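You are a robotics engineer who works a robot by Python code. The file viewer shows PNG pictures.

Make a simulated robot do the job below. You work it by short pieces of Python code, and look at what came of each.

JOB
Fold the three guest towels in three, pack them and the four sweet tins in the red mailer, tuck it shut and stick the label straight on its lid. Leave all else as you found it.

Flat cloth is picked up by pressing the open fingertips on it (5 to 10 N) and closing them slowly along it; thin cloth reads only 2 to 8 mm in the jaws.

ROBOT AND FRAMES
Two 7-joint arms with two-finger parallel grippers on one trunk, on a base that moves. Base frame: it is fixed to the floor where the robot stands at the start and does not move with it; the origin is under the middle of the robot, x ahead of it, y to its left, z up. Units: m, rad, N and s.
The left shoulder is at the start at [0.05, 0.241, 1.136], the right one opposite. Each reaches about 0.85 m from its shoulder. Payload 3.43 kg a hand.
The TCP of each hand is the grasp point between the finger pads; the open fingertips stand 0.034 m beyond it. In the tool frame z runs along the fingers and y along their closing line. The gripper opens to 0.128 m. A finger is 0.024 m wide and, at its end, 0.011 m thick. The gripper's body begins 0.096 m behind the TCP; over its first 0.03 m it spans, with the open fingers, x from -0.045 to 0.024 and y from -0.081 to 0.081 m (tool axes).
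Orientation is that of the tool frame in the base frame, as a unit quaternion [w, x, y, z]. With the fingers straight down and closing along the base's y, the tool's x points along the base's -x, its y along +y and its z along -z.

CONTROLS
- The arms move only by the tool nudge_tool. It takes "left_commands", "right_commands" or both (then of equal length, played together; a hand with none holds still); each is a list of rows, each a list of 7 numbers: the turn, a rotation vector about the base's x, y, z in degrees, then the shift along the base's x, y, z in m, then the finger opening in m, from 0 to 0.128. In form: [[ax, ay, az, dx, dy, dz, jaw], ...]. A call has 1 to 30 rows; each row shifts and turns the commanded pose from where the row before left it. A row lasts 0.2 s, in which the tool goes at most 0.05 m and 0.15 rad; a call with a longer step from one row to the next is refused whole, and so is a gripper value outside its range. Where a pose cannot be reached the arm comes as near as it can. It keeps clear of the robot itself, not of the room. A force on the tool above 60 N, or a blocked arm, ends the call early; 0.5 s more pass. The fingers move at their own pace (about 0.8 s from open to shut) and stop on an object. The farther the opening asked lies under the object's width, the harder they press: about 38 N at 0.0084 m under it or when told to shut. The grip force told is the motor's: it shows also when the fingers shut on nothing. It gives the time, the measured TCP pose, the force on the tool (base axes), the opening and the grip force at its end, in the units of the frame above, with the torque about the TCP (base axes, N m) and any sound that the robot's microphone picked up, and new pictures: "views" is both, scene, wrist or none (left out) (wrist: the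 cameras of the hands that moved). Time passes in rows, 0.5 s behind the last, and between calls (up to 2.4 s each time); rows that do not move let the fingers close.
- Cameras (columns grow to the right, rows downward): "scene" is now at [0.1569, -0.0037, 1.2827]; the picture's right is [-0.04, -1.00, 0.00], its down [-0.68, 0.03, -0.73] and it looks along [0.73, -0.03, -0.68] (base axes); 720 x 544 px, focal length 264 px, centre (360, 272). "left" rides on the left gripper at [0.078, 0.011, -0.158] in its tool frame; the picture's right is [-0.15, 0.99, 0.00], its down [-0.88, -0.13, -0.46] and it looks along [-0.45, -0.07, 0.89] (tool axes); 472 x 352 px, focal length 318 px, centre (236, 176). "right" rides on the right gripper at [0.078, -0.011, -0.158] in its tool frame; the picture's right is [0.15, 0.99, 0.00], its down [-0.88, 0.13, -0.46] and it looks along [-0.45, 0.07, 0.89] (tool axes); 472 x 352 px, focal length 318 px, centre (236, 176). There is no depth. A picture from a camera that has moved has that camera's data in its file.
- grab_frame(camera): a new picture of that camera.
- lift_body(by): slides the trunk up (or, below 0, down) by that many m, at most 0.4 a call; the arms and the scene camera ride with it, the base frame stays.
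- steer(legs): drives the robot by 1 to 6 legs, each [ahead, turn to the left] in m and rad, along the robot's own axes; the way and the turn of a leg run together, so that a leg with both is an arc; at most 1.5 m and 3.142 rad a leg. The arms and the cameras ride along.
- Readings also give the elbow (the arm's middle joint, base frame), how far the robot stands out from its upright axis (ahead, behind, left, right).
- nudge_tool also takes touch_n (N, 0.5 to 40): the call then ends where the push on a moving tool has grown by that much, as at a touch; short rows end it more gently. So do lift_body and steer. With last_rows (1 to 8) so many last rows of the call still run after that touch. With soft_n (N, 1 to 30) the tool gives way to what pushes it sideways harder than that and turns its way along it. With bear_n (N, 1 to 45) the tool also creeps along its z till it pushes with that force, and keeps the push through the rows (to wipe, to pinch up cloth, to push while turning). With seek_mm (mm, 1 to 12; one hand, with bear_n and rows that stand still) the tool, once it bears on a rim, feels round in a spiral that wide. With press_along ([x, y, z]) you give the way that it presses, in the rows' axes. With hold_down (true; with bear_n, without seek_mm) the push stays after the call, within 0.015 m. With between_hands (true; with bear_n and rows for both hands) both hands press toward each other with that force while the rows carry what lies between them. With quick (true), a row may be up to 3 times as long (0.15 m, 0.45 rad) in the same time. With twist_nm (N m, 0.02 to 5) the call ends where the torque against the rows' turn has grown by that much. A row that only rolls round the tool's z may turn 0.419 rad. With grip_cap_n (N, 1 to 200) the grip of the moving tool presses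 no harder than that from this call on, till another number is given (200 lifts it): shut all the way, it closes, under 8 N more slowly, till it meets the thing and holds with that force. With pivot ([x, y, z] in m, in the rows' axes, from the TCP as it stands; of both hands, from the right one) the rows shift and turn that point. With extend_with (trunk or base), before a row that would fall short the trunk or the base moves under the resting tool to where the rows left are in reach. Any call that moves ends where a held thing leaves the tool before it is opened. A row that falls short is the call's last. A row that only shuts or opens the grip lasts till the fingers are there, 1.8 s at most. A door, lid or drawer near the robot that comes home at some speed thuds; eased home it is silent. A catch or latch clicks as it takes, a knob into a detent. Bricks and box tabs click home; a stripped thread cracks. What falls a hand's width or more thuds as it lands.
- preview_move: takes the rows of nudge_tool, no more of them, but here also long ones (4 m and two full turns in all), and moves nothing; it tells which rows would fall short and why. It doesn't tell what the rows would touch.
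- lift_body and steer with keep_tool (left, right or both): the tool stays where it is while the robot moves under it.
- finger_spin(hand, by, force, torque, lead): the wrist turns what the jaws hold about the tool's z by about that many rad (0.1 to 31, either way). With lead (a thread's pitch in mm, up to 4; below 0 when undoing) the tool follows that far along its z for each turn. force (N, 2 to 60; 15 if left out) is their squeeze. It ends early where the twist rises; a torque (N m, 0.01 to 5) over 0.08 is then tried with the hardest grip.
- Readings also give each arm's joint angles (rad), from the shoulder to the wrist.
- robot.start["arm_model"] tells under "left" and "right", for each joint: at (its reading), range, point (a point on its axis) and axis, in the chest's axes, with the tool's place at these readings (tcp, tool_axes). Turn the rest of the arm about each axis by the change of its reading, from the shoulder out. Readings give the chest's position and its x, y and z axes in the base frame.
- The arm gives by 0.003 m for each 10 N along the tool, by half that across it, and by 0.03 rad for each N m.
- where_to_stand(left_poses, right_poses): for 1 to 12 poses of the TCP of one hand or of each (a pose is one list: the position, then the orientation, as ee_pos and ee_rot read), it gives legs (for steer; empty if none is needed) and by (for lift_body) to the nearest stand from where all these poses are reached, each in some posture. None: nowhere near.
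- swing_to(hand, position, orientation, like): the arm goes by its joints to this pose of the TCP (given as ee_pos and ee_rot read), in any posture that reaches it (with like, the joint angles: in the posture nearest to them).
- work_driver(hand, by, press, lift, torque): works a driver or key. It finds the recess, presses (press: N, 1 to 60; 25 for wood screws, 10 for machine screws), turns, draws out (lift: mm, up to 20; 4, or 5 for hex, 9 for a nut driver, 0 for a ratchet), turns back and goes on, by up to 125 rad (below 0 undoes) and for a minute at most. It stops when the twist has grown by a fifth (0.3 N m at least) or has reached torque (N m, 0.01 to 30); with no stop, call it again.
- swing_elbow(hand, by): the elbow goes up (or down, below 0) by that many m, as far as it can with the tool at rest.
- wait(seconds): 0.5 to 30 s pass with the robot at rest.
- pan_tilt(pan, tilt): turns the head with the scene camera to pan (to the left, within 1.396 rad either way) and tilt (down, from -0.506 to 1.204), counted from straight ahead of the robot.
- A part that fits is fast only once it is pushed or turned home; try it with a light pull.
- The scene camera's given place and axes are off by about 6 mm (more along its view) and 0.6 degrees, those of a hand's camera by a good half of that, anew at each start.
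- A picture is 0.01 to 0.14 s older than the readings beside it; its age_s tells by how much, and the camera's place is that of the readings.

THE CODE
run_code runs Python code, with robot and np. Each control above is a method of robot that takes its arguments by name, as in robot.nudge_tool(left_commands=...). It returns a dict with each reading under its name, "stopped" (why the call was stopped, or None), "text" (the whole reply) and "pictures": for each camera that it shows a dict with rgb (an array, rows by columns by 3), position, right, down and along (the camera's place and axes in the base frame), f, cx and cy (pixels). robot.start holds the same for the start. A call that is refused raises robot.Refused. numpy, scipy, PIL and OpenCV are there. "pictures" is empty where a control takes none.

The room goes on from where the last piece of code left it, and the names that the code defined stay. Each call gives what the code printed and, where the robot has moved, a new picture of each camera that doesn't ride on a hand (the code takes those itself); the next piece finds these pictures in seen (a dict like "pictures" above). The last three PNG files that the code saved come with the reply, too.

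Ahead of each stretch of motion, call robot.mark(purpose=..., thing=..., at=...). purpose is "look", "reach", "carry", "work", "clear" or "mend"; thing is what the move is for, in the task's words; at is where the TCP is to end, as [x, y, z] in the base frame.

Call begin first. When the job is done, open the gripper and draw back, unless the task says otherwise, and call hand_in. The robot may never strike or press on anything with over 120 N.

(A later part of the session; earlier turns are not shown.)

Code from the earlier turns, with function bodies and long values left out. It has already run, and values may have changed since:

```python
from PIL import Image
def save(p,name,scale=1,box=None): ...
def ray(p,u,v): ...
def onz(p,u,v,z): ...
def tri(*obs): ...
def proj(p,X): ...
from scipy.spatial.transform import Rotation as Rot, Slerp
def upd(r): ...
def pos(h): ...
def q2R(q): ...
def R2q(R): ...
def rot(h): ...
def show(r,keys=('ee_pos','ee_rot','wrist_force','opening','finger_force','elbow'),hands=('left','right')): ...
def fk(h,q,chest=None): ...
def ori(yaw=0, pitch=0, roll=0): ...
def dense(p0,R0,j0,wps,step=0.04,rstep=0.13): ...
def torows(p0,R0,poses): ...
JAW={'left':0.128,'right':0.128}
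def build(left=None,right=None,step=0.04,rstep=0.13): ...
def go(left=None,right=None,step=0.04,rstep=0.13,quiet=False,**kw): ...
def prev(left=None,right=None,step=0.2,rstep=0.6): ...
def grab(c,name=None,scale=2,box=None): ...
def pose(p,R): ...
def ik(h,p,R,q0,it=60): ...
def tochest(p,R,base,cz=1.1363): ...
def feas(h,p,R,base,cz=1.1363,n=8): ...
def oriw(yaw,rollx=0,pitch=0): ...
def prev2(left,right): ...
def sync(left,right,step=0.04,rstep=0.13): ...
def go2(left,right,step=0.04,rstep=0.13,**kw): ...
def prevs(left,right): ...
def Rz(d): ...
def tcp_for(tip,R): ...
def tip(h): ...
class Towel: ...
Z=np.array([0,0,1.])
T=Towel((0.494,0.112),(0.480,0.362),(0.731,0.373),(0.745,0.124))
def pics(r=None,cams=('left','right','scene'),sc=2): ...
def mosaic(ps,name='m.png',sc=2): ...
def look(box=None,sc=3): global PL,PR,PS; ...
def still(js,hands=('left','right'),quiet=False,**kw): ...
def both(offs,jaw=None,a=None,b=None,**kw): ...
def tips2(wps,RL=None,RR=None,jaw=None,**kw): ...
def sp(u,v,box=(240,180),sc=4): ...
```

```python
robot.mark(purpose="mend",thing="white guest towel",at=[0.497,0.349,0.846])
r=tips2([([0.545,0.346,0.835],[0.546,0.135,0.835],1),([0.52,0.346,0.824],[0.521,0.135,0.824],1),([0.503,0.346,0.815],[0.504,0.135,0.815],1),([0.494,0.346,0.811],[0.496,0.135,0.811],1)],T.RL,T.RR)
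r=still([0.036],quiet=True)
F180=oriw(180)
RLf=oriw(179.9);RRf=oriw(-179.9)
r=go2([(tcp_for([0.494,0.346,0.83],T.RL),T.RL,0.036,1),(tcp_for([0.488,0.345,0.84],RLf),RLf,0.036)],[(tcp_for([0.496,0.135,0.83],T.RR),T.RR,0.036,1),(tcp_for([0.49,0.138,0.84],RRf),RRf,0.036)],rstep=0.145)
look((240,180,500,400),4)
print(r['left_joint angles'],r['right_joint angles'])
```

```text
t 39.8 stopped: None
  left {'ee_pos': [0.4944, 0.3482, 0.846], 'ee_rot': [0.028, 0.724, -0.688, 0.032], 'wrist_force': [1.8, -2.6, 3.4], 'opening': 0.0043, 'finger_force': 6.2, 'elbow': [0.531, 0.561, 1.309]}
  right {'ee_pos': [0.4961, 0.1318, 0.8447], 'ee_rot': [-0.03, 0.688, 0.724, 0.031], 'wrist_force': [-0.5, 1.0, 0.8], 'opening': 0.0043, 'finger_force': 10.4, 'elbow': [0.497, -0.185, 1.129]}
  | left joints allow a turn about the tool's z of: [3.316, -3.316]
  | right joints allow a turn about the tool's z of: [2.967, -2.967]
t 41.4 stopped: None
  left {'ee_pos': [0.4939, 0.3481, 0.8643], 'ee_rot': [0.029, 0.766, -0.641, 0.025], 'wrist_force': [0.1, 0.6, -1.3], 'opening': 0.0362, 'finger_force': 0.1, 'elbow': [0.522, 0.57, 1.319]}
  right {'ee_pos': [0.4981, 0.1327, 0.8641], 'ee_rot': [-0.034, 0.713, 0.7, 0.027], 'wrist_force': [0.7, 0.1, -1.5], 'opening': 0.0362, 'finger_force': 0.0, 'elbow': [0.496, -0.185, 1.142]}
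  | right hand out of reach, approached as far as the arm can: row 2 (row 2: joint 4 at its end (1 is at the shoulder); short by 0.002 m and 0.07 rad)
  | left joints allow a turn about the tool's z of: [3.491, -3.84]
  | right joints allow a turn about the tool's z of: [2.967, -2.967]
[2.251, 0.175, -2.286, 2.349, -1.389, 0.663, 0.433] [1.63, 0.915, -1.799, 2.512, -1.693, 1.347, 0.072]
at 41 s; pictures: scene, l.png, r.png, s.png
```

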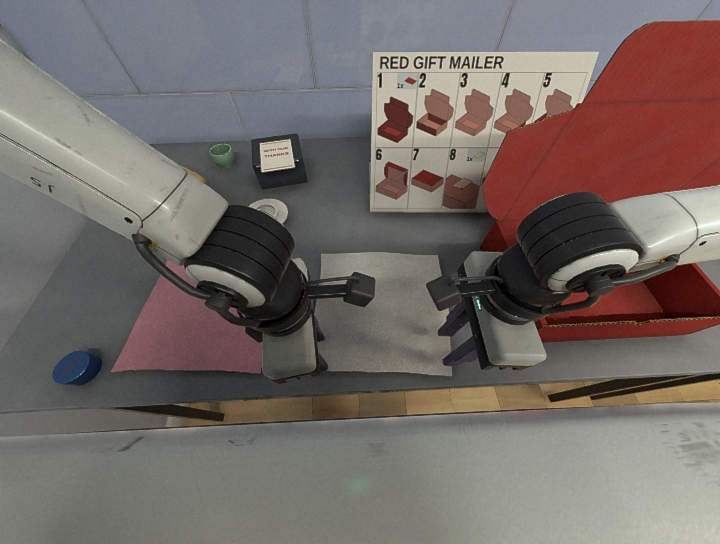

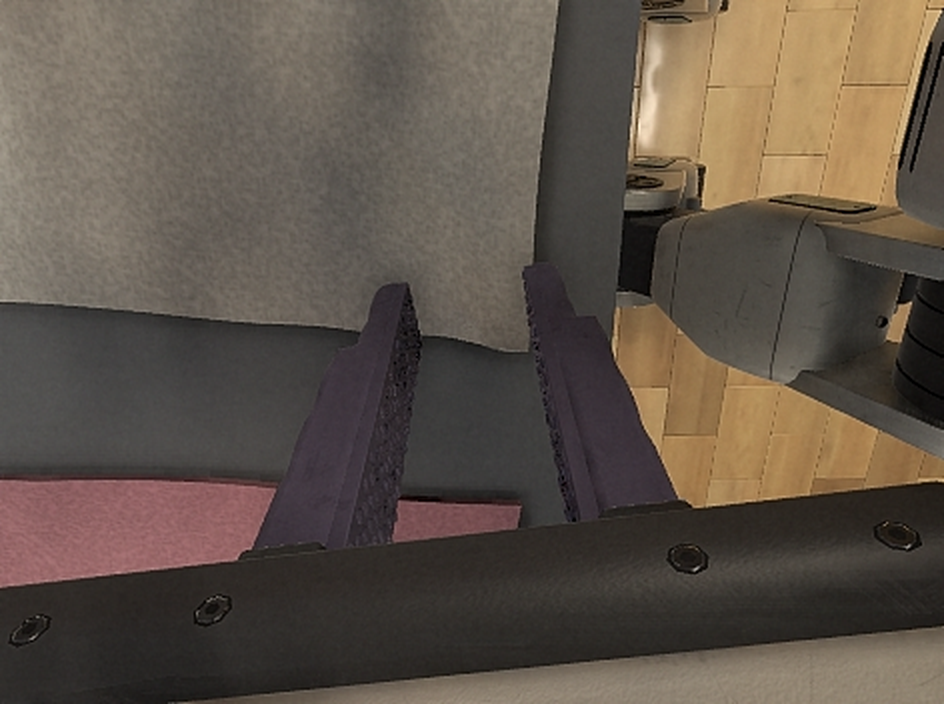

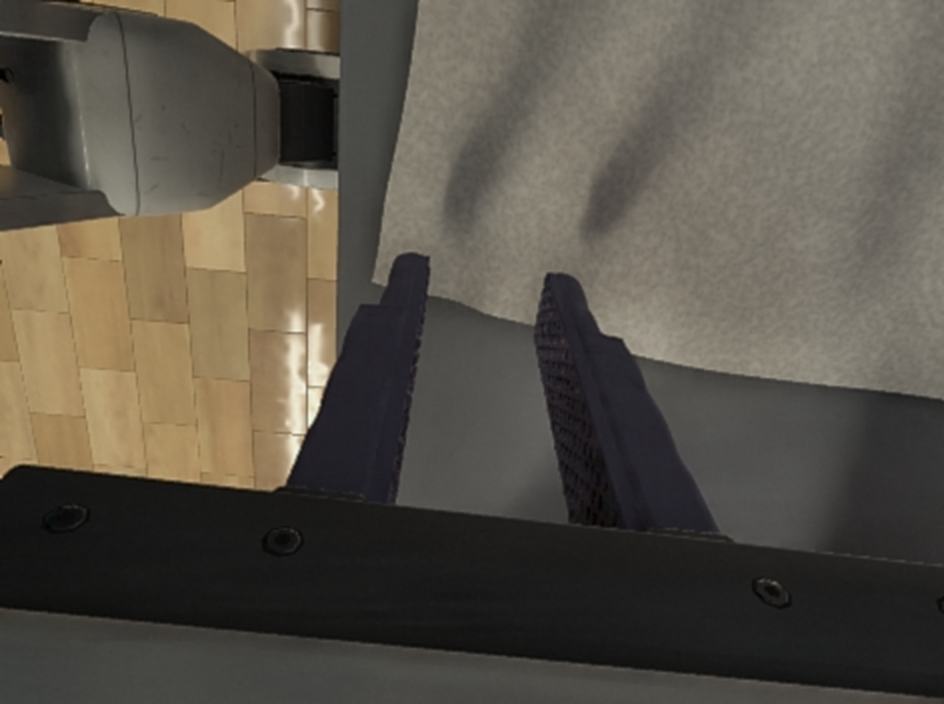

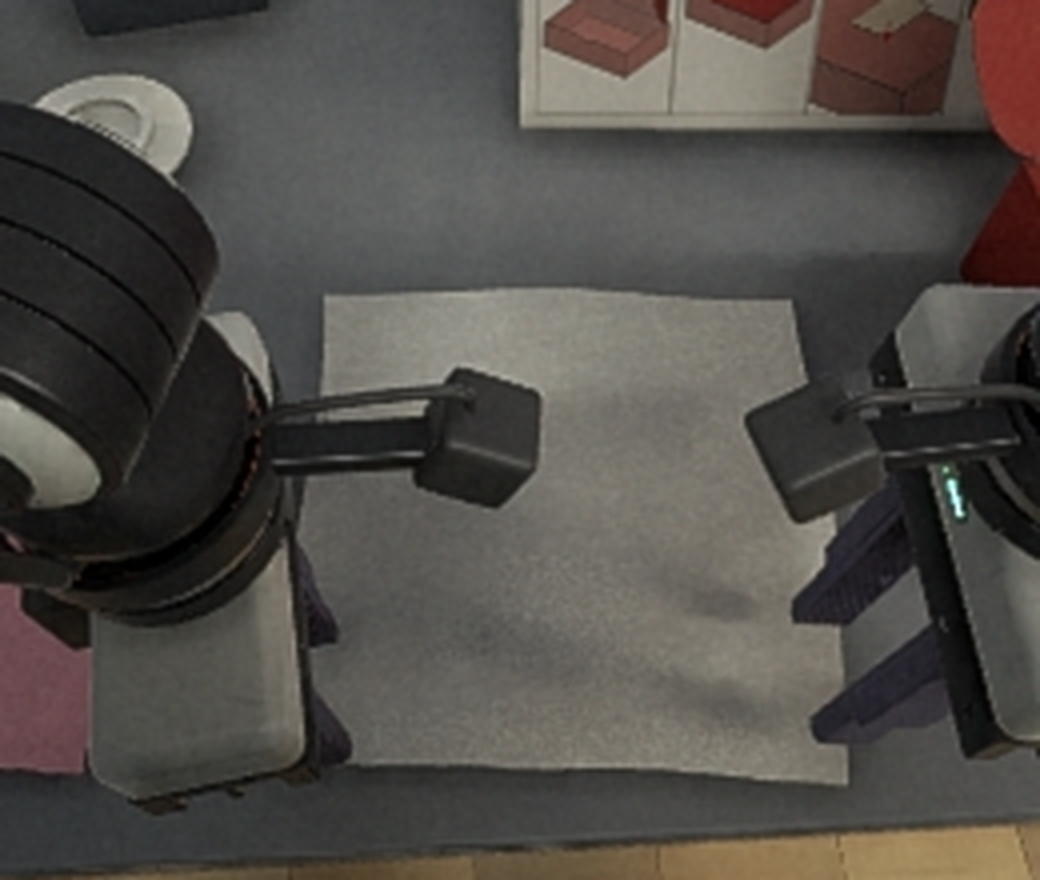

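```python
c_nr=onz(PR,186.5,141,0.806); print('nr',c_nr,onz(PS,*sp(848,784),0.806))
print('near edge L',onz(PL,267,100,0.806),onz(PL,278,5,0.806),'side',onz(PL,258,176,0.806),onz(PL,215,168,0.806))
print('near edge R',onz(PR,193,95,0.806),onz(PR,208,5,0.806),'side',onz(PR,215,148,0.806),onz(PR,265,162,0.806))
print('far',onz(PS,*sp(325,296),0.806),onz(PS,*sp(560,288),0.806),onz(PS,*sp(792,300),0.806))
robot.mark(purpose="reach",thing="white guest towel",at=[0.475,0.345,0.87])
r=upd(robot.lift_body(by=0.08,keep_tool='both')); show(r); print(r['chest position'])
```

```text
nr [0.4622 0.1274 0.806 ] [0.4589 0.1299 0.806 ]
near edge L [0.4744 0.3173 0.806 ] [0.4715 0.2592 0.806 ] side [0.4775 0.3744 0.806 ] [0.5101 0.3688 0.806 ]
near edge R [0.4644 0.1606 0.806 ] [0.4695 0.2166 0.806 ] side [0.4833 0.1247 0.806 ] [0.5215 0.1186 0.806 ]
far [0.7135 0.3566 0.806 ] [0.7153 0.2302 0.806 ] [0.7038 0.1067 0.806 ]
t 43.2 stopped: None
  left {'ee_pos': [0.4941, 0.348, 0.8643], 'ee_rot': [0.028, 0.766, -0.642, 0.025], 'wrist_force': [-1.2, 1.2, -1.8], 'opening': 0.0362, 'finger_force': 0.1, 'elbow': [0.557, 0.527, 1.345]}
  right {'ee_pos': [0.4982, 0.1327, 0.8631], 'ee_rot': [-0.035, 0.712, 0.7, 0.027], 'wrist_force': [-0.3, -0.2, -1.9], 'opening': 0.0362, 'finger_force': 0.0, 'elbow': [0.502, -0.177, 1.179]}
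[0.2308, 0.2835, 1.2149]
at 43 s; pictures: scene
```

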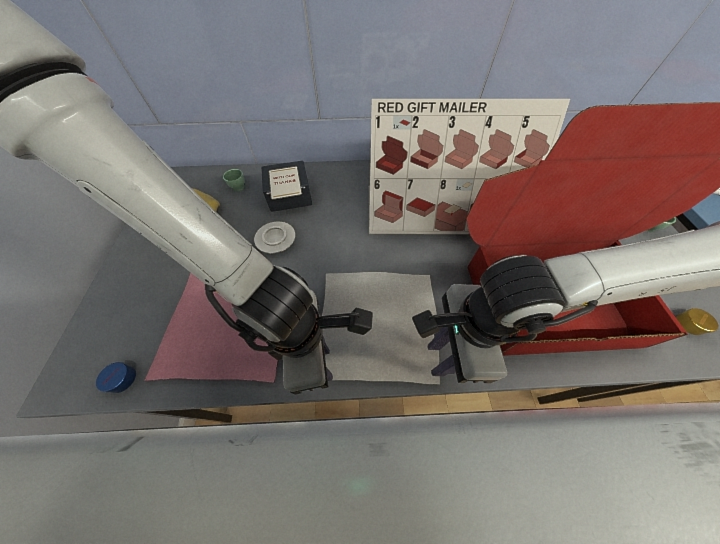

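```python
RF=Rz(-3)*F180
pl=np.array([0.478,0.352,0]);pr=np.array([0.467,0.150,0])
wl=[(tcp_for(pl+Z*0.826,RF),RF,0.036)];wr=[(tcp_for(pr+Z*0.826,RF),RF,0.036)]
print(np.degrees((RF*rot('left').inv()).as_rotvec()),np.degrees((RF*rot('right').inv()).as_rotvec()))
t=robot.preview_move(left_commands=torows(pos('left'),rot('left'),wl),right_commands=torows(pos('right'),rot('right'),wr))['text'];print(t)
if t.startswith('every'):
    r=go2(wl,wr,rstep=0.145)
    look((240,200,500,420),4)
    print(r['left_joint angles'],r['right_joint angles'])
```

```text
[ 3.5428  3.0003 76.8956] [ -4.3883   3.5723 -91.9604]
every row is in reach
t 46.0 stopped: None
  left {'ee_pos': [0.4785, 0.3513, 0.8597], 'ee_rot': [-0.002, 1.0, -0.024, 0.003], 'wrist_force': [-0.3, 0.1, -0.1], 'opening': 0.0362, 'finger_force': 0.0, 'elbow': [0.578, 0.58, 1.262]}
  right {'ee_pos': [0.467, 0.1495, 0.8596], 'ee_rot': [0.001, 1.0, -0.028, -0.003], 'wrist_force': [0.2, 0.3, 0.3], 'opening': 0.0362, 'finger_force': 0.0, 'elbow': [0.512, -0.147, 1.12]}
  | left joints allow a turn about the tool's z of: [4.887, -1.047]
  | right joints allow a turn about the tool's z of: [1.571, -2.618]
[1.759, 0.206, -2.204, 2.272, -1.834, 1.007, 2.014] [1.178, 0.744, -1.751, 2.457, -2.094, 1.522, 1.831]
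at 46 s; pictures: scene, l.png, r.png, s.png
```

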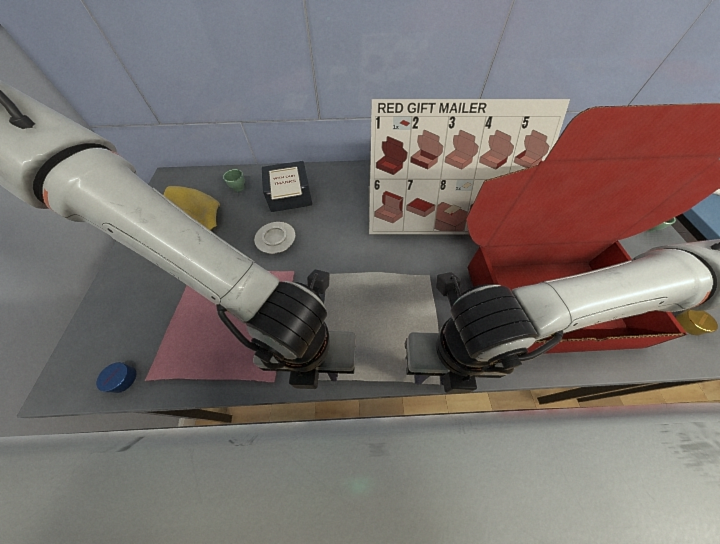

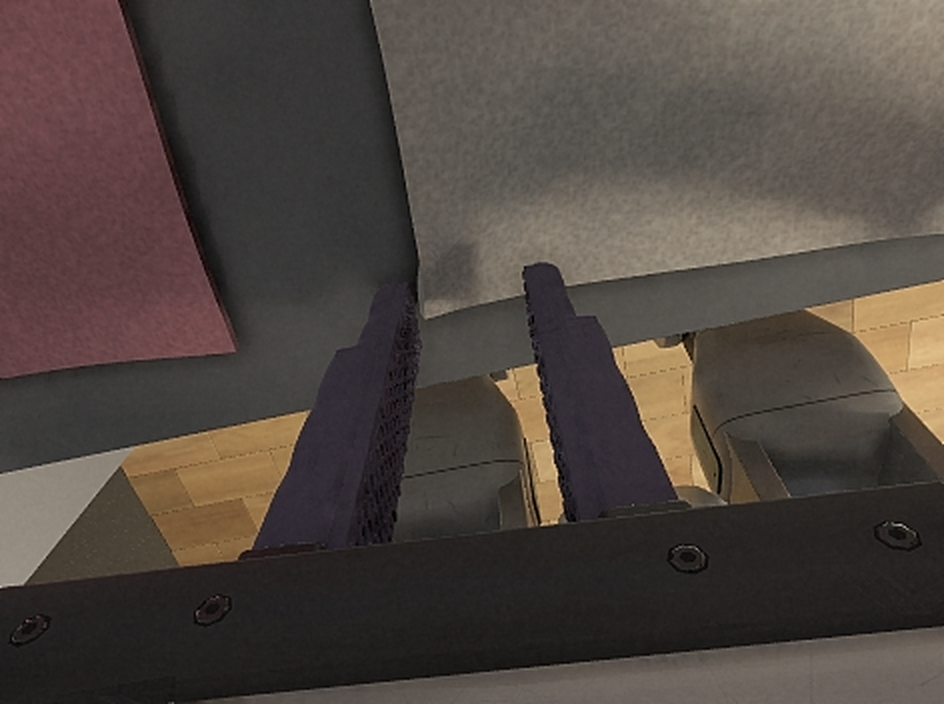

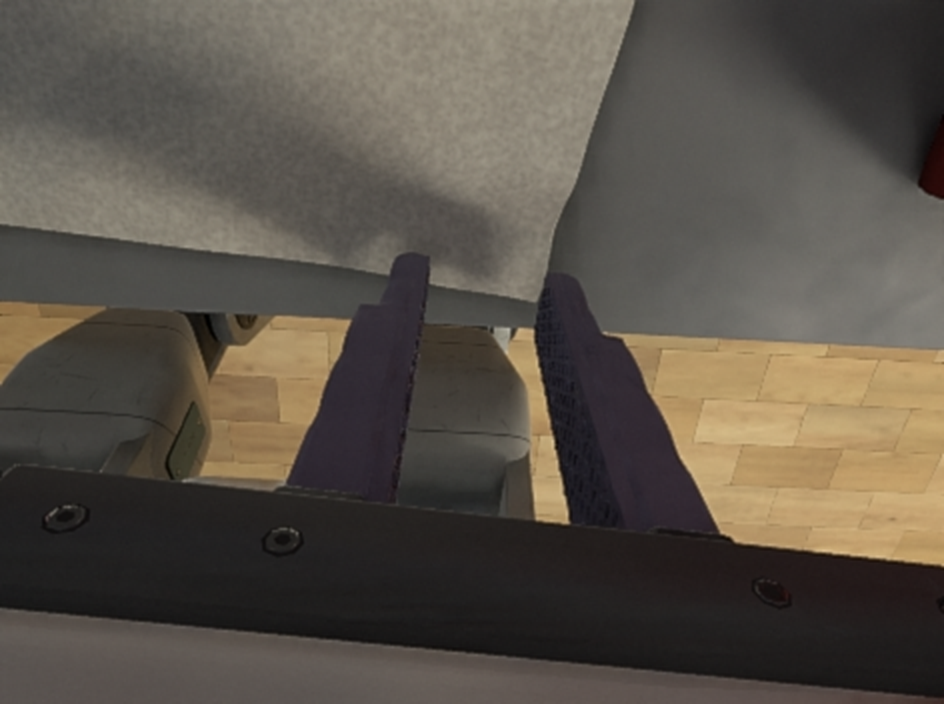

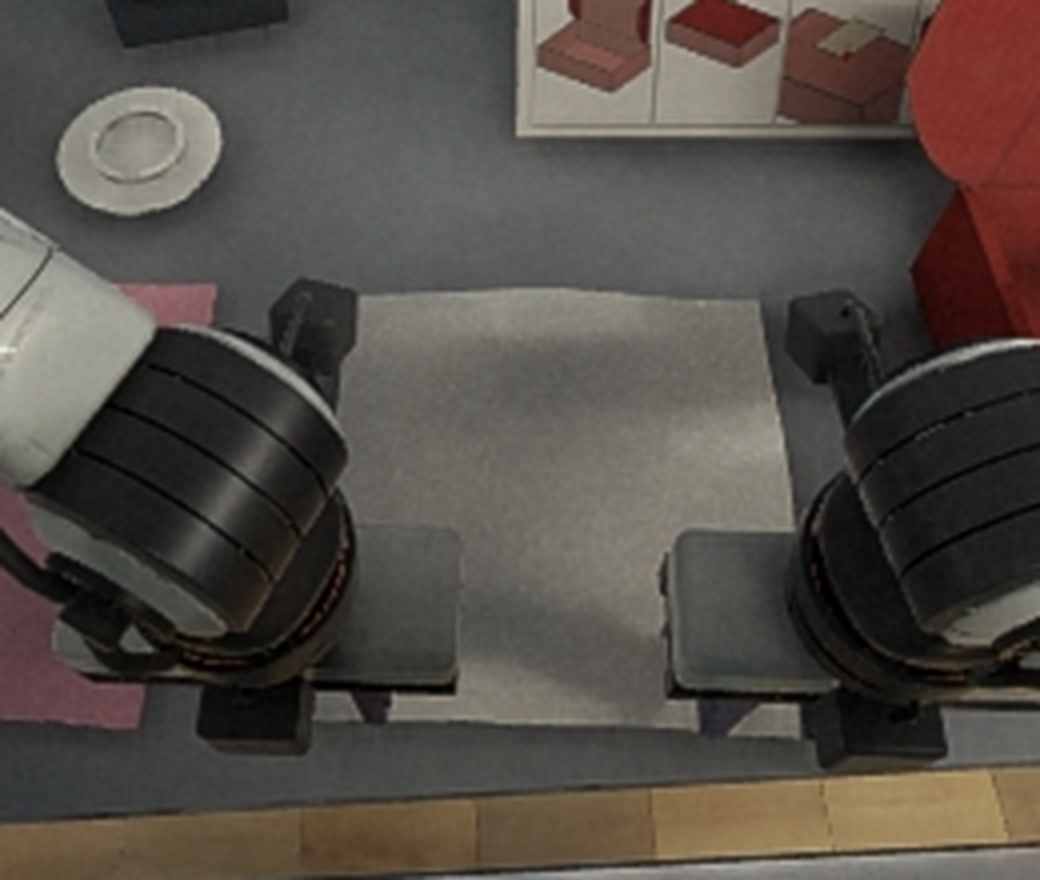

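```python
print('L corner',onz(PL,212,159,0.806),onz(PL,260,147,0.806),onz(PL,208,120,0.806))
print('R corner',onz(PR,270,151,0.806),onz(PR,217,141,0.806),onz(PR,288,92,0.806))
def pinch2(pl,pr,RL,RR,op=0.036,inward=0.01,zc=0.8045,N=7):
    pl=np.array([*pl[:2],zc]);pr=np.array([*pr[:2],zc])
    r=go2([(tcp_for(pl+Z*0.006,RL),RL,op,1),(tcp_for(pl,RL),RL,op,1)],[(tcp_for(pr+Z*0.006,RR),RR,op,1),(tcp_for(pr,RR),RR,op,1)],quiet=True)
    print('contact',r['left_wrist_force'],r['right_wrist_force'],tip('left'),tip('right'))
    r=still([op]*3,bear_n=N,quiet=True)
    print('bear',r['left_wrist_force'],r['right_wrist_force'],tip('left'),tip('right'))
    return r
def close2(op=0.036,inward=0.01,N=7):
    d=pos('right')-pos('left'); d[2]=0; d/=np.linalg.norm(d)
    js=list(np.arange(op-0.004,0.0119,-0.004))+[0.0]
    a={}
    for h,s in (('left',1),('right',-1)):
        a[h+'_commands']=[[0,0,0,*[float(x) for x in s*d*inward/len(js)],float(j)] for j in js]+[[0,0,0,0,0,0,0.0]]*3
        JAW[h]=0.0
    r=upd(robot.nudge_tool(**a,bear_n=N)); show(r,keys=('ee_pos','wrist_force','opening','finger_force'))
    return r
r=pinch2(pl,pr,RF,RF)
```

```text
L corner [0.4673 0.3715 0.806 ] [0.4699 0.3355 0.806 ] [0.4965 0.3675 0.806 ]
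R corner [0.4586 0.1223 0.806 ] [0.4628 0.1611 0.806 ] [0.5017 0.1164 0.806 ]
contact [-1.7, 0.2, 1.9] [-0.7, 0.4, 0.9] [0.4775 0.3523 0.8048] [0.4671 0.1501 0.8052]
bear [-1.1, 1.4, 6.3] [-0.8, -1.2, 6.4] [0.4774 0.3523 0.8035] [0.4671 0.1502 0.8034]
at 48 s; pictures: scene
```

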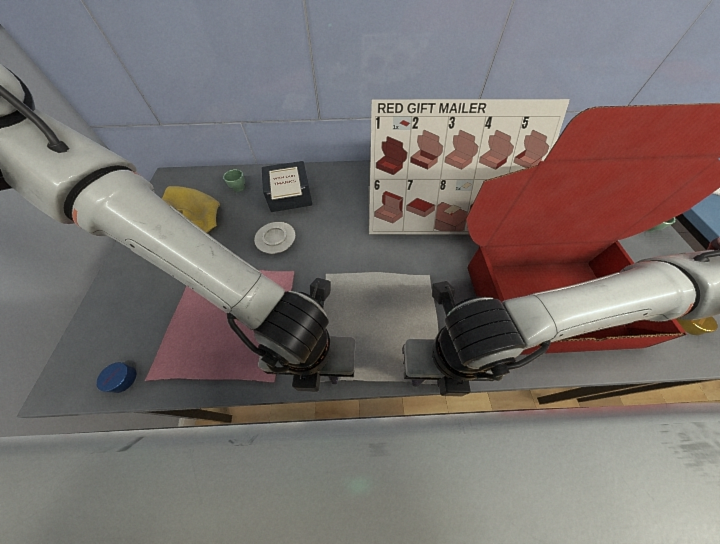

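```python
def zoom(box=(130,70,350,230),sc=4,name='m.png'):
    global PL,PR
    PL,PR=grab('left'),grab('right')
    ims=[Image.fromarray(p['rgb']).crop(box).resize(((box[2]-box[0])*sc,(box[3]-box[1])*sc),Image.LANCZOS).point(lambda x:int(255*(x/255)**0.7)) for p in (PL,PR)]
    M=Image.new('RGB',(ims[0].width*2,ims[0].height));M.paste(ims[0],(0,0));M.paste(ims[1],(ims[0].width,0));M.save(name)
zoom()
for h,p in (('left',PL),('right',PR)):
    R=rot(h).as_matrix();t=tip(h)
    print(h,[((proj(p,t+R[:,0]*a+R[:,1]*b)-[130,70])*4).round() for a in (0.012,-0.012) for b in (-0.018,0.018)])
```

```text
left [array([301., 268.]), array([524., 236.]), array([328., 401.]), array([540., 372.])]
right [array([312., 226.]), array([536., 257.]), array([297., 363.]), array([510., 391.])]
at 48 s; pictures: m.png
```

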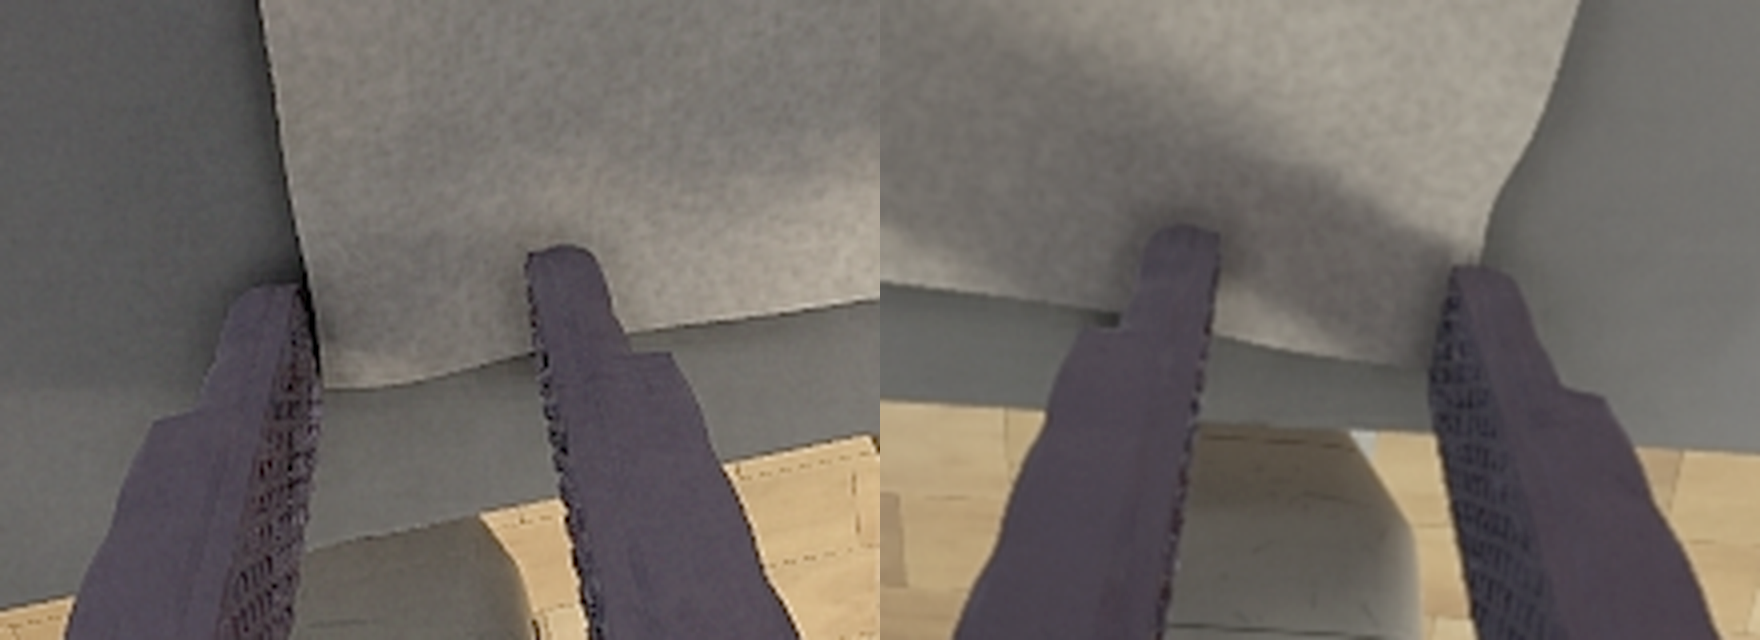

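```python
robot.mark(purpose="work",thing="white guest towel",at=[0.478,0.342,0.838])
r=close2(inward=0.008)
zoom()
PS=grab('scene','s.png',4,(240,200,500,420))
```

```text
t 50.3 stopped: None
  left {'ee_pos': [0.4771, 0.344, 0.8372], 'wrist_force': [-1.7, 1.3, 7.1], 'opening': 0.0041, 'finger_force': 38.0}
  right {'ee_pos': [0.467, 0.1579, 0.8372], 'wrist_force': [0.1, -0.2, 7.4], 'opening': 0.0046, 'finger_force': 7.2}
  | left joints allow a turn about the tool's z of: [3.491, -1.571]
  | right joints allow a turn about the tool's z of: [1.571, -2.618]
at 50 s; pictures: scene, m.png, s.png
```

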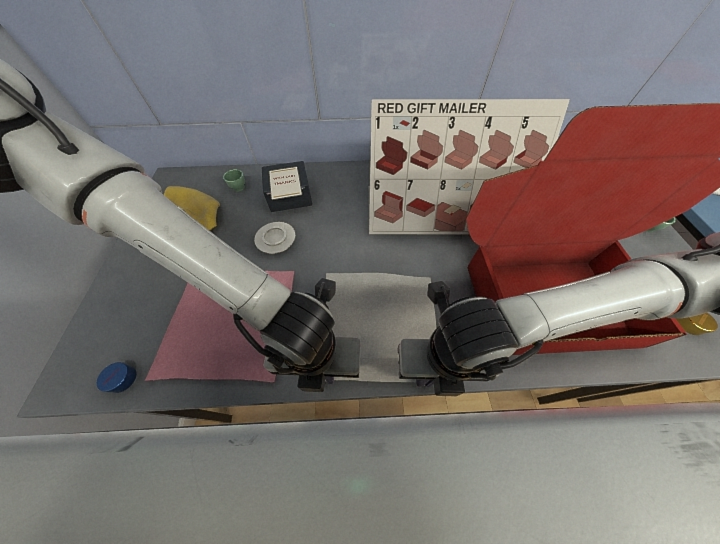

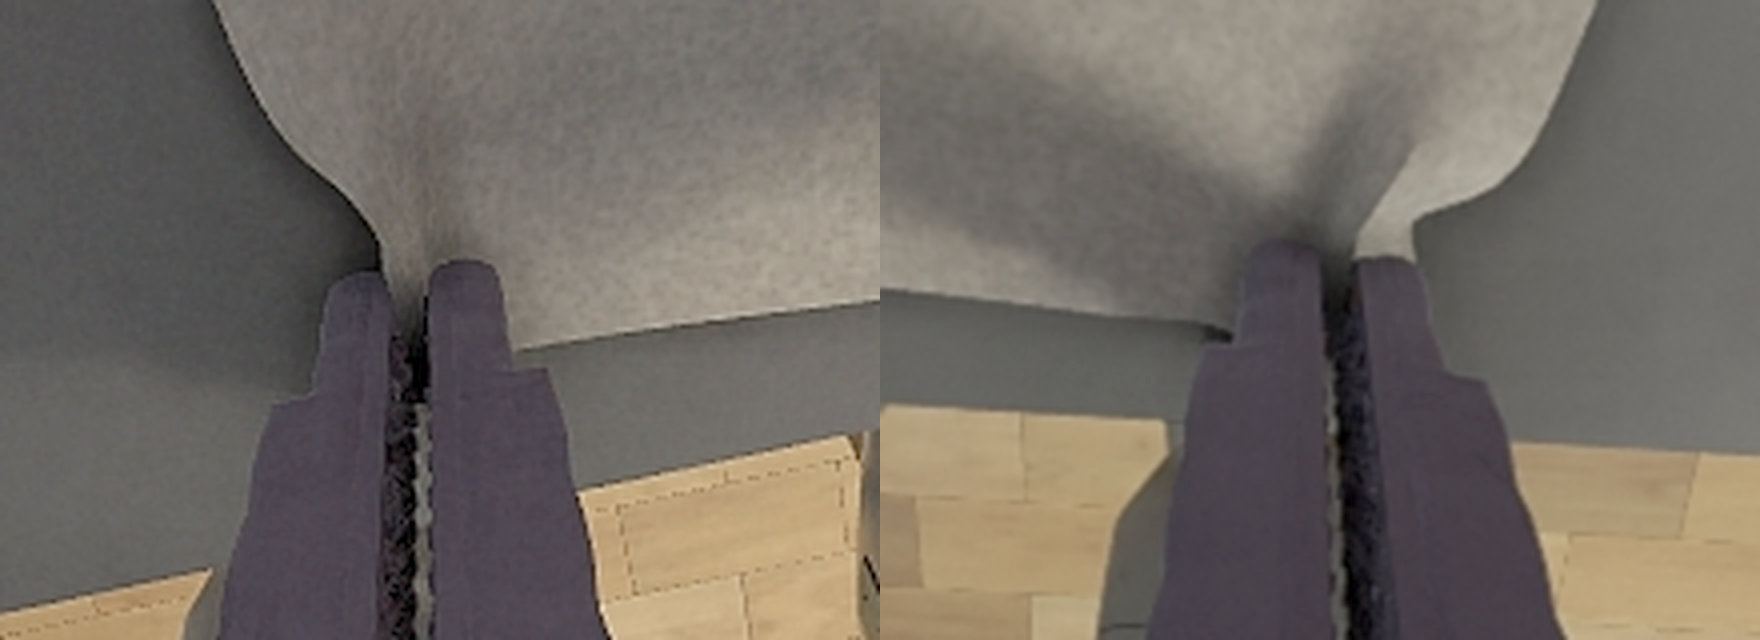

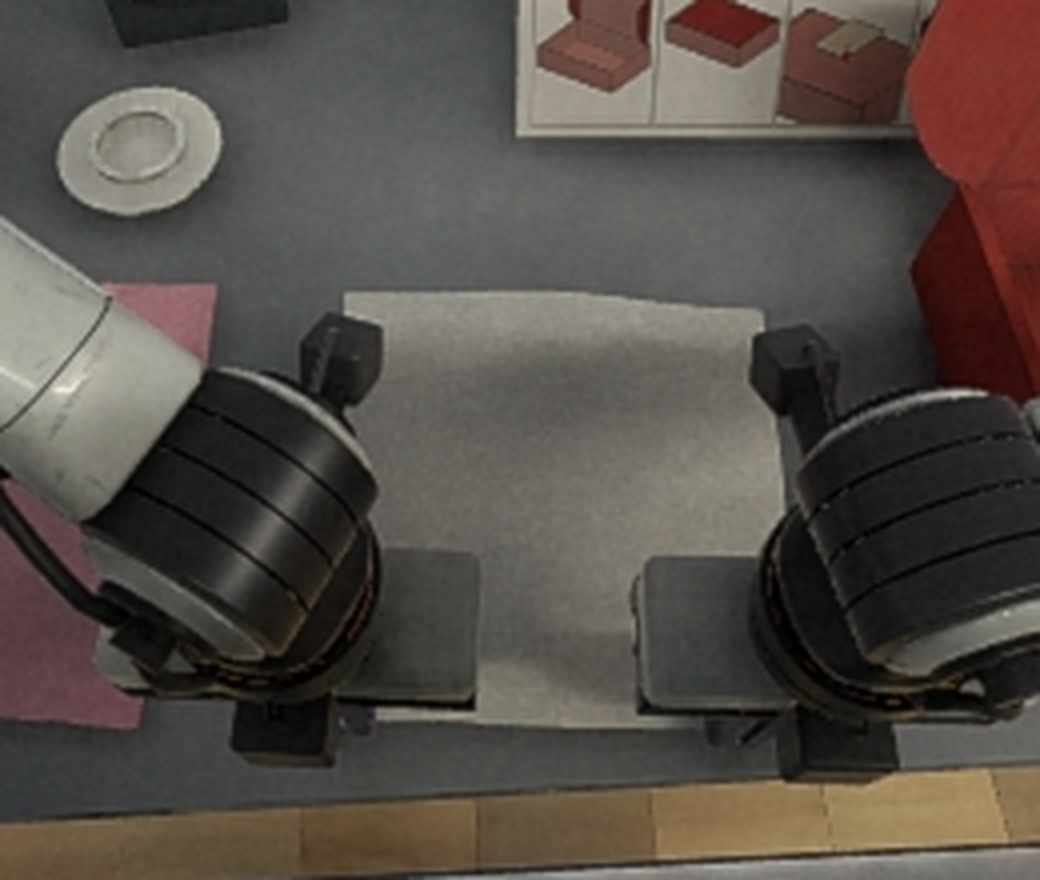

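```python
def sp(u,v,box=(240,200),sc=4): return (box[0]+u/sc,box[1]+v/sc)
fl=onz(PS,*sp(344,293),0.806);fr=onz(PS,*sp(763,310),0.806);fm=onz(PS,*sp(560,292),0.806);print(fl,fm,fr)
a0,b0=tip('left'),tip('right');print(a0,b0)
yw=-3.5;u_=Rz(yw).apply([1,0,0]);v_=Rz(yw).apply([0,1,0])
print('len',(fl-a0)@u_,(fr-b0)@u_,'side',(fl-a0)@v_,(fr-b0)@v_)
def RP(pitch,yaw): return Rz(yaw)*Rot.from_euler('y',pitch,degrees=True)*F180
def arc2(a0,b0,u,yaw,pts,jaw=None,**kw):
    # pts: (along,up,pitch,spread[,n])
    v=np.cross(Z,u);wl=[];wr=[]
    for p in pts:
        R=RP(p[2],yaw);n=p[4] if len(p)>4 else 1
        wl.append((tcp_for(a0+u*p[0]+Z*p[1]+v*p[3],R),R,jaw,n));wr.append((tcp_for(b0+u*p[0]+Z*p[1]-v*p[3],R),R,jaw,n))
    return go2(wl,wr,**kw)
robot.mark(purpose="work",thing="white guest towel",at=[0.575,0.342,0.9])
r=arc2(a0,b0,u_,yw,[(0.004,0.016,0,0),(0.018,0.038,2,0.001),(0.04,0.056,5,0.002),(0.068,0.064,8,0.003),(0.098,0.058,12,0.004)])
look((240,200,500,420),4)
```

```text
[0.7159 0.3554 0.806 ] [0.7129 0.2252 0.806 ] [0.6968 0.1051 0.806 ]
[0.4772 0.3438 0.8032] [0.4671 0.1581 0.8032]
len 0.2374694010547765 0.2324922582726365 side 0.026151907968291793 -0.038908740957154395
t 51.7 stopped: None
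  left {'ee_pos': [0.5815, 0.3408, 0.8926], 'ee_rot': [-0.001, 0.994, -0.028, -0.106], 'wrist_force': [-2.3, -1.2, -0.7], 'opening': 0.0041, 'finger_force': 37.9, 'elbow': [0.574, 0.603, 1.254]}
  right {'ee_pos': [0.5728, 0.1489, 0.8932], 'ee_rot': [-0.003, 0.994, -0.029, -0.106], 'wrist_force': [-0.9, 3.7, 0.2], 'opening': 0.0043, 'finger_force': 6.3, 'elbow': [0.528, -0.139, 1.147]}
  | left joints allow a turn about the tool's z of: [4.189, -2.094]
  | right joints allow a turn about the tool's z of: [1.571, -4.363]
at 52 s; pictures: scene, l.png, r.png, s.png
```

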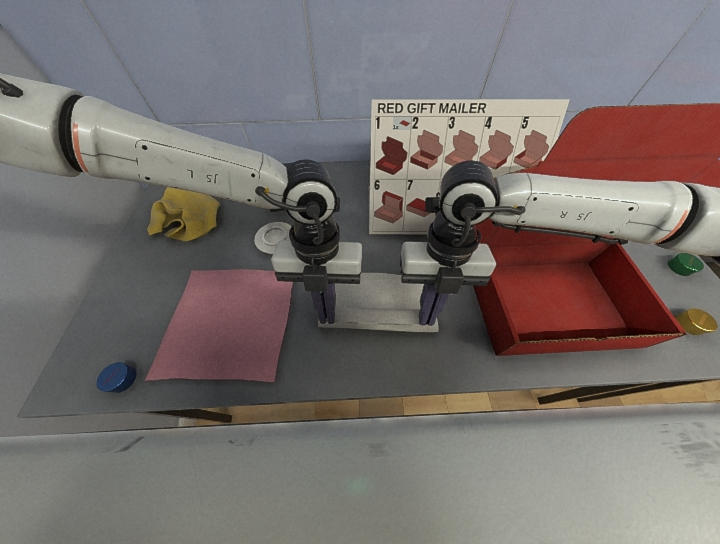

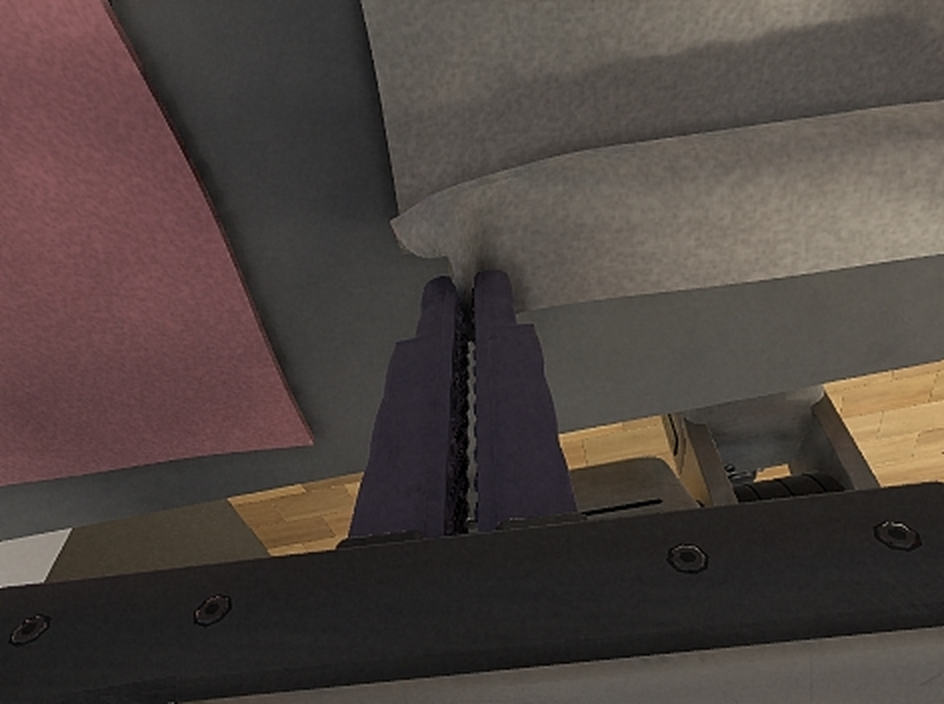

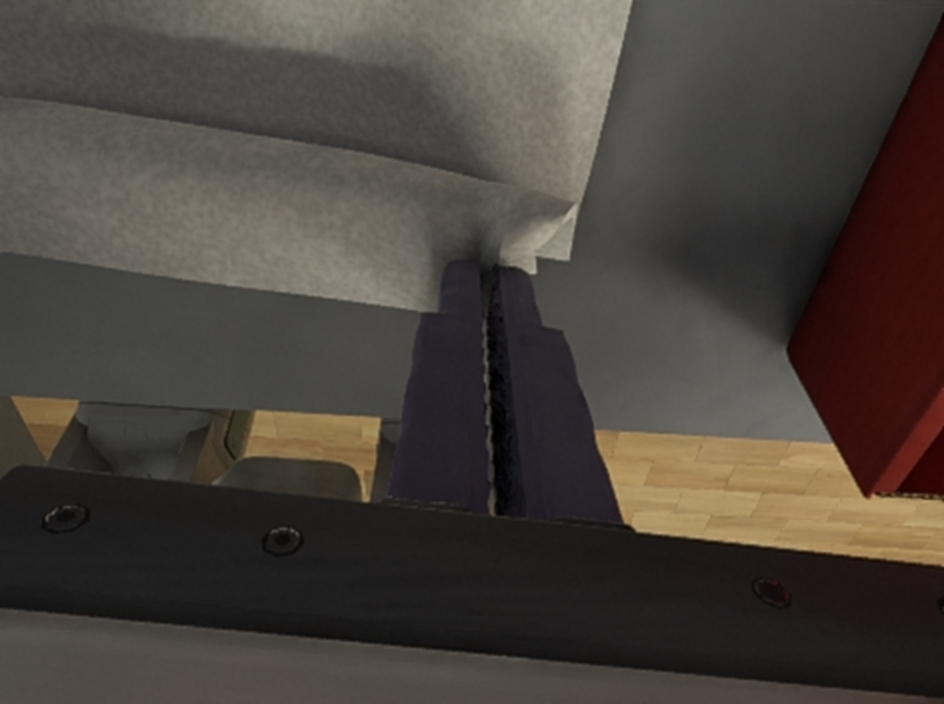

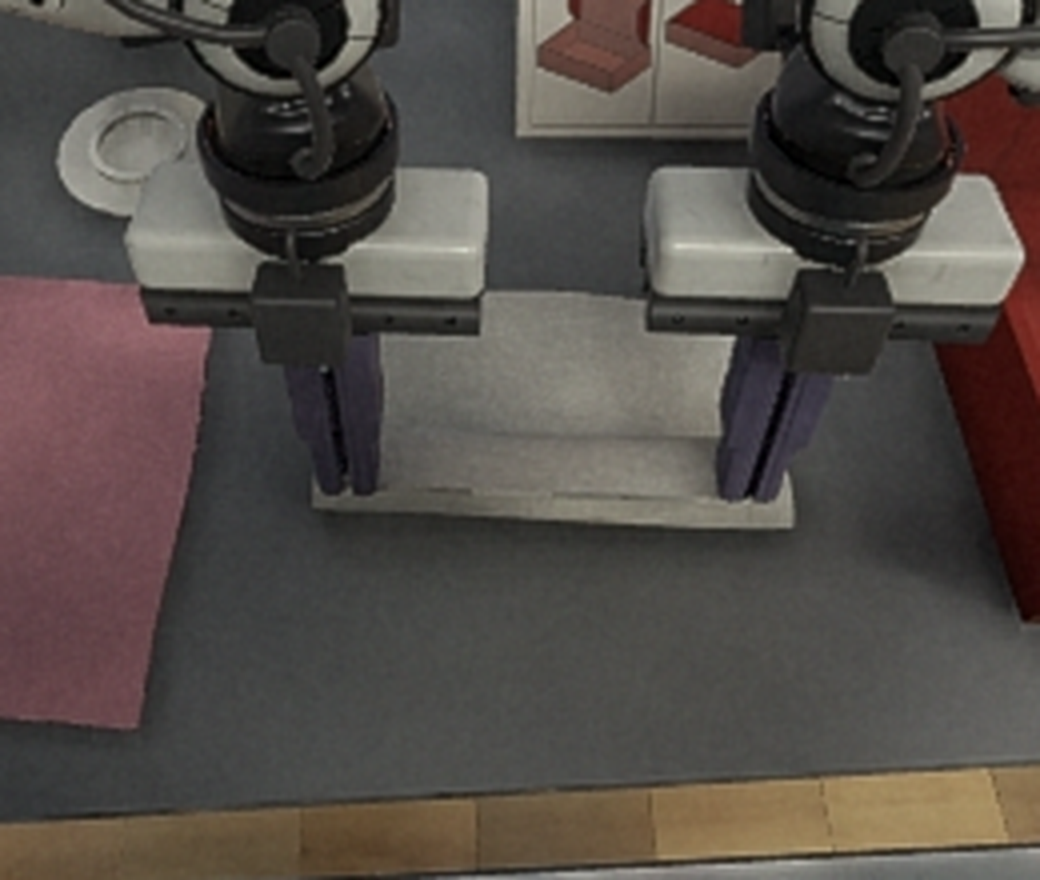

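```python
robot.mark(purpose="work",thing="white guest towel",at=[0.6,0.34,0.85])
r=arc2(a0,b0,u_,yw,[(0.098,0.042,16,0.005),(0.101,0.027,19,0.006),(0.111,0.016,22,0.007)])
look((240,200,500,420),4)
print(tip('left'),tip('right'),r['right_joint angles'])
```

```text
t 52.9 stopped: None
  left {'ee_pos': [0.6014, 0.3413, 0.8514], 'ee_rot': [0.001, 0.98, -0.033, -0.195], 'wrist_force': [-1.8, -6.8, 2.0], 'opening': 0.0041, 'finger_force': 38.6, 'elbow': [0.58, 0.5829, 1.204]}
  right {'ee_pos': [0.5905, 0.1458, 0.8516], 'ee_rot': [-0.011, 0.981, -0.029, -0.191], 'wrist_force': [-1.3, 5.7, -0.1], 'opening': 0.0048, 'finger_force': 7.8, 'elbow': [0.534, -0.12, 1.124]}
  | left joints allow a turn about the tool's z of: [4.014, -2.269]
  | right joints allow a turn about the tool's z of: [1.745, -4.014]
[0.5884 0.3417 0.82  ] [0.5778 0.1469 0.8201] [1.21, 0.639, -1.562, 1.716, -1.531, 1.555, 1.15]
at 53 s; pictures: scene, l.png, r.png, s.png
```

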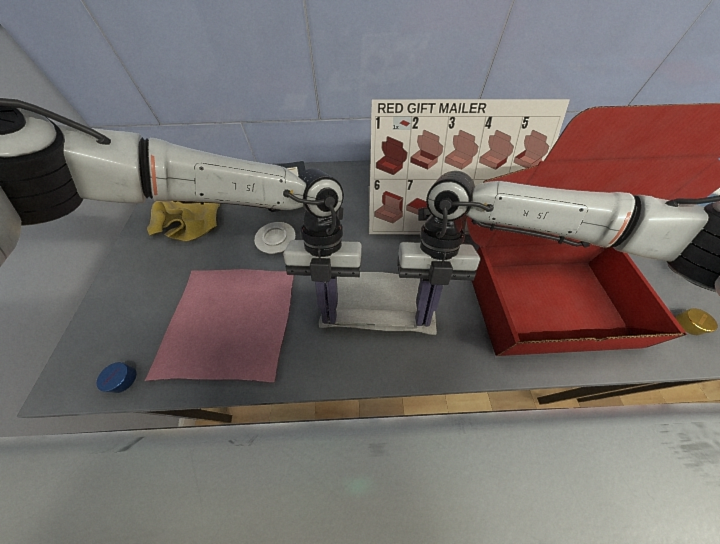

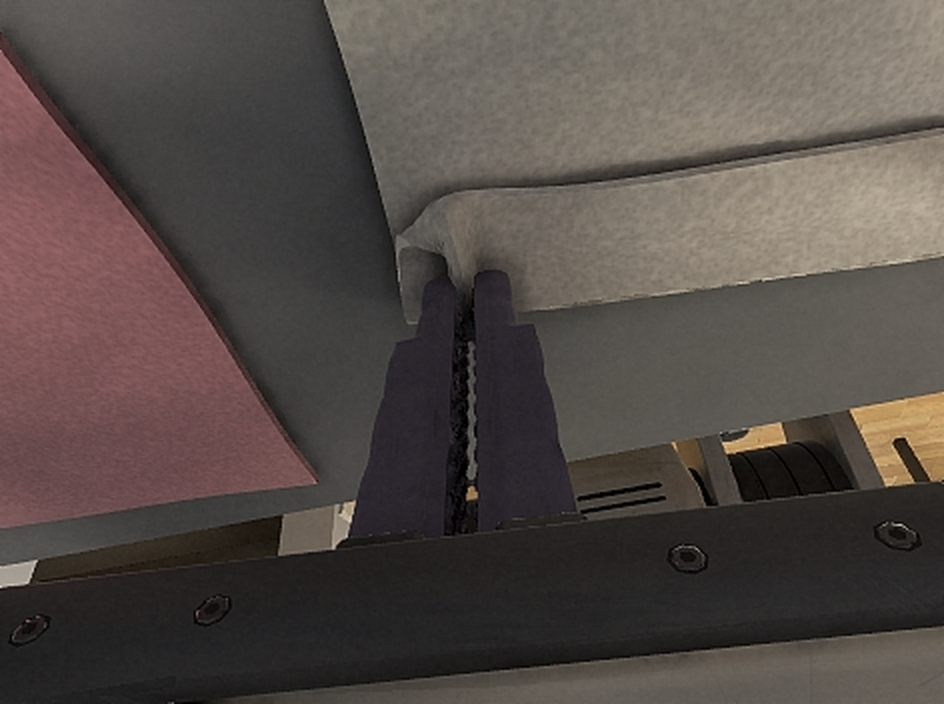

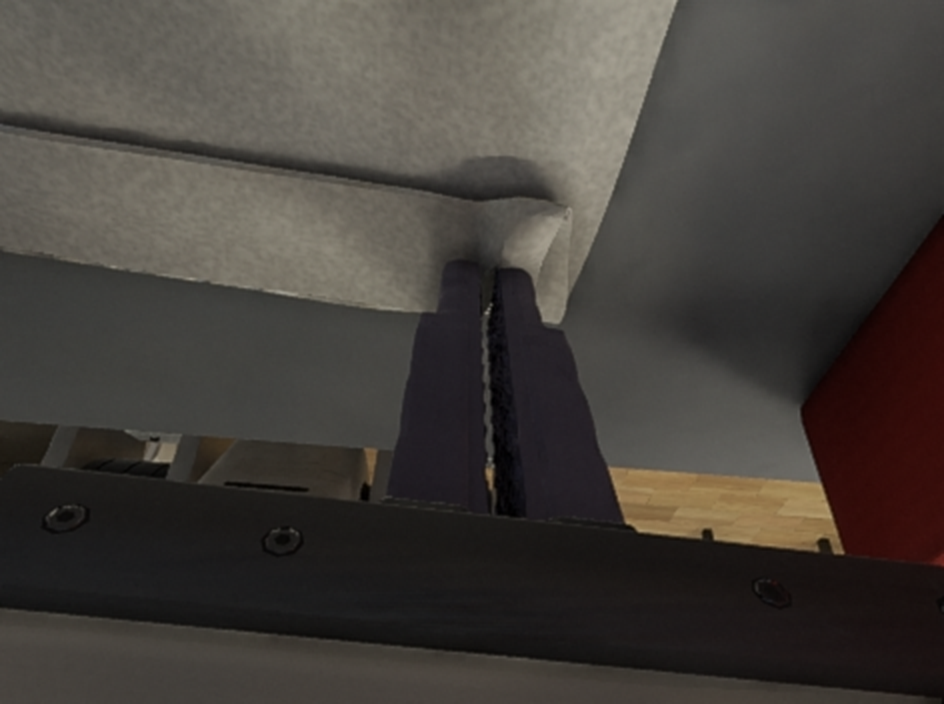

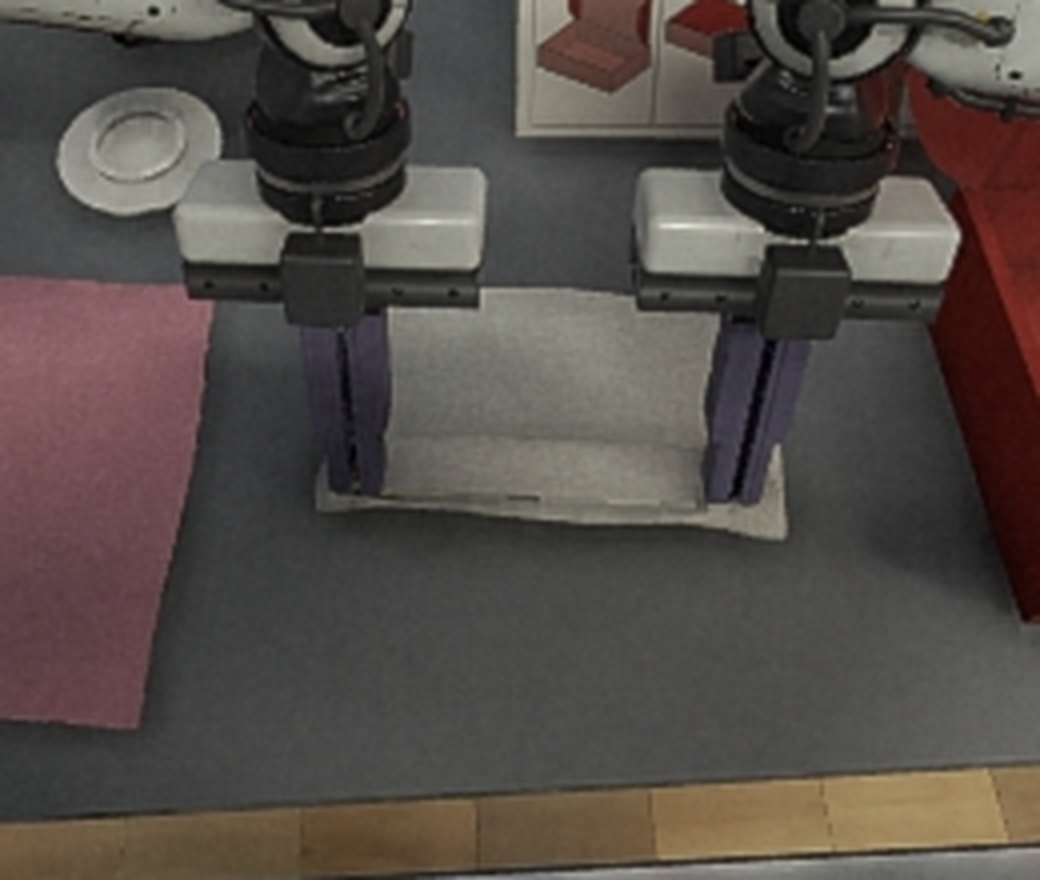

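```python
robot.mark(purpose="work",thing="white guest towel",at=[0.605,0.34,0.987])
r=arc2(a0,b0,u_,yw,[(0.108,0.04,17,0.003),(0.108,0.07,11,0.002),(0.113,0.10,5,0.002),(0.122,0.128,0,0.002),(0.133,0.15,0,0.002)])
look((240,200,500,420),4)
print(tip('left'),tip('right'))
```

```text
t 54.4 stopped: None
  left {'ee_pos': [0.6103, 0.3387, 0.9861], 'ee_rot': [-0.006, 1.0, -0.028, 0.001], 'wrist_force': [-2.5, -3.8, -3.2], 'opening': 0.0041, 'finger_force': 37.6, 'elbow': [0.553, 0.613, 1.324]}
  right {'ee_pos': [0.5994, 0.1465, 0.9864], 'ee_rot': [0.004, 0.999, -0.033, -0.001], 'wrist_force': [0.1, 4.9, 0.0], 'opening': 0.0044, 'finger_force': 7.1, 'elbow': [0.534, -0.144, 1.198]}
  | left joints allow a turn about the tool's z of: [4.363, -2.094]
  | right joints allow a turn about the tool's z of: [1.396, -4.363]
[0.6104 0.3391 0.9521] [0.5993 0.1462 0.9524]
at 55 s; pictures: scene, l.png, r.png, s.png
```

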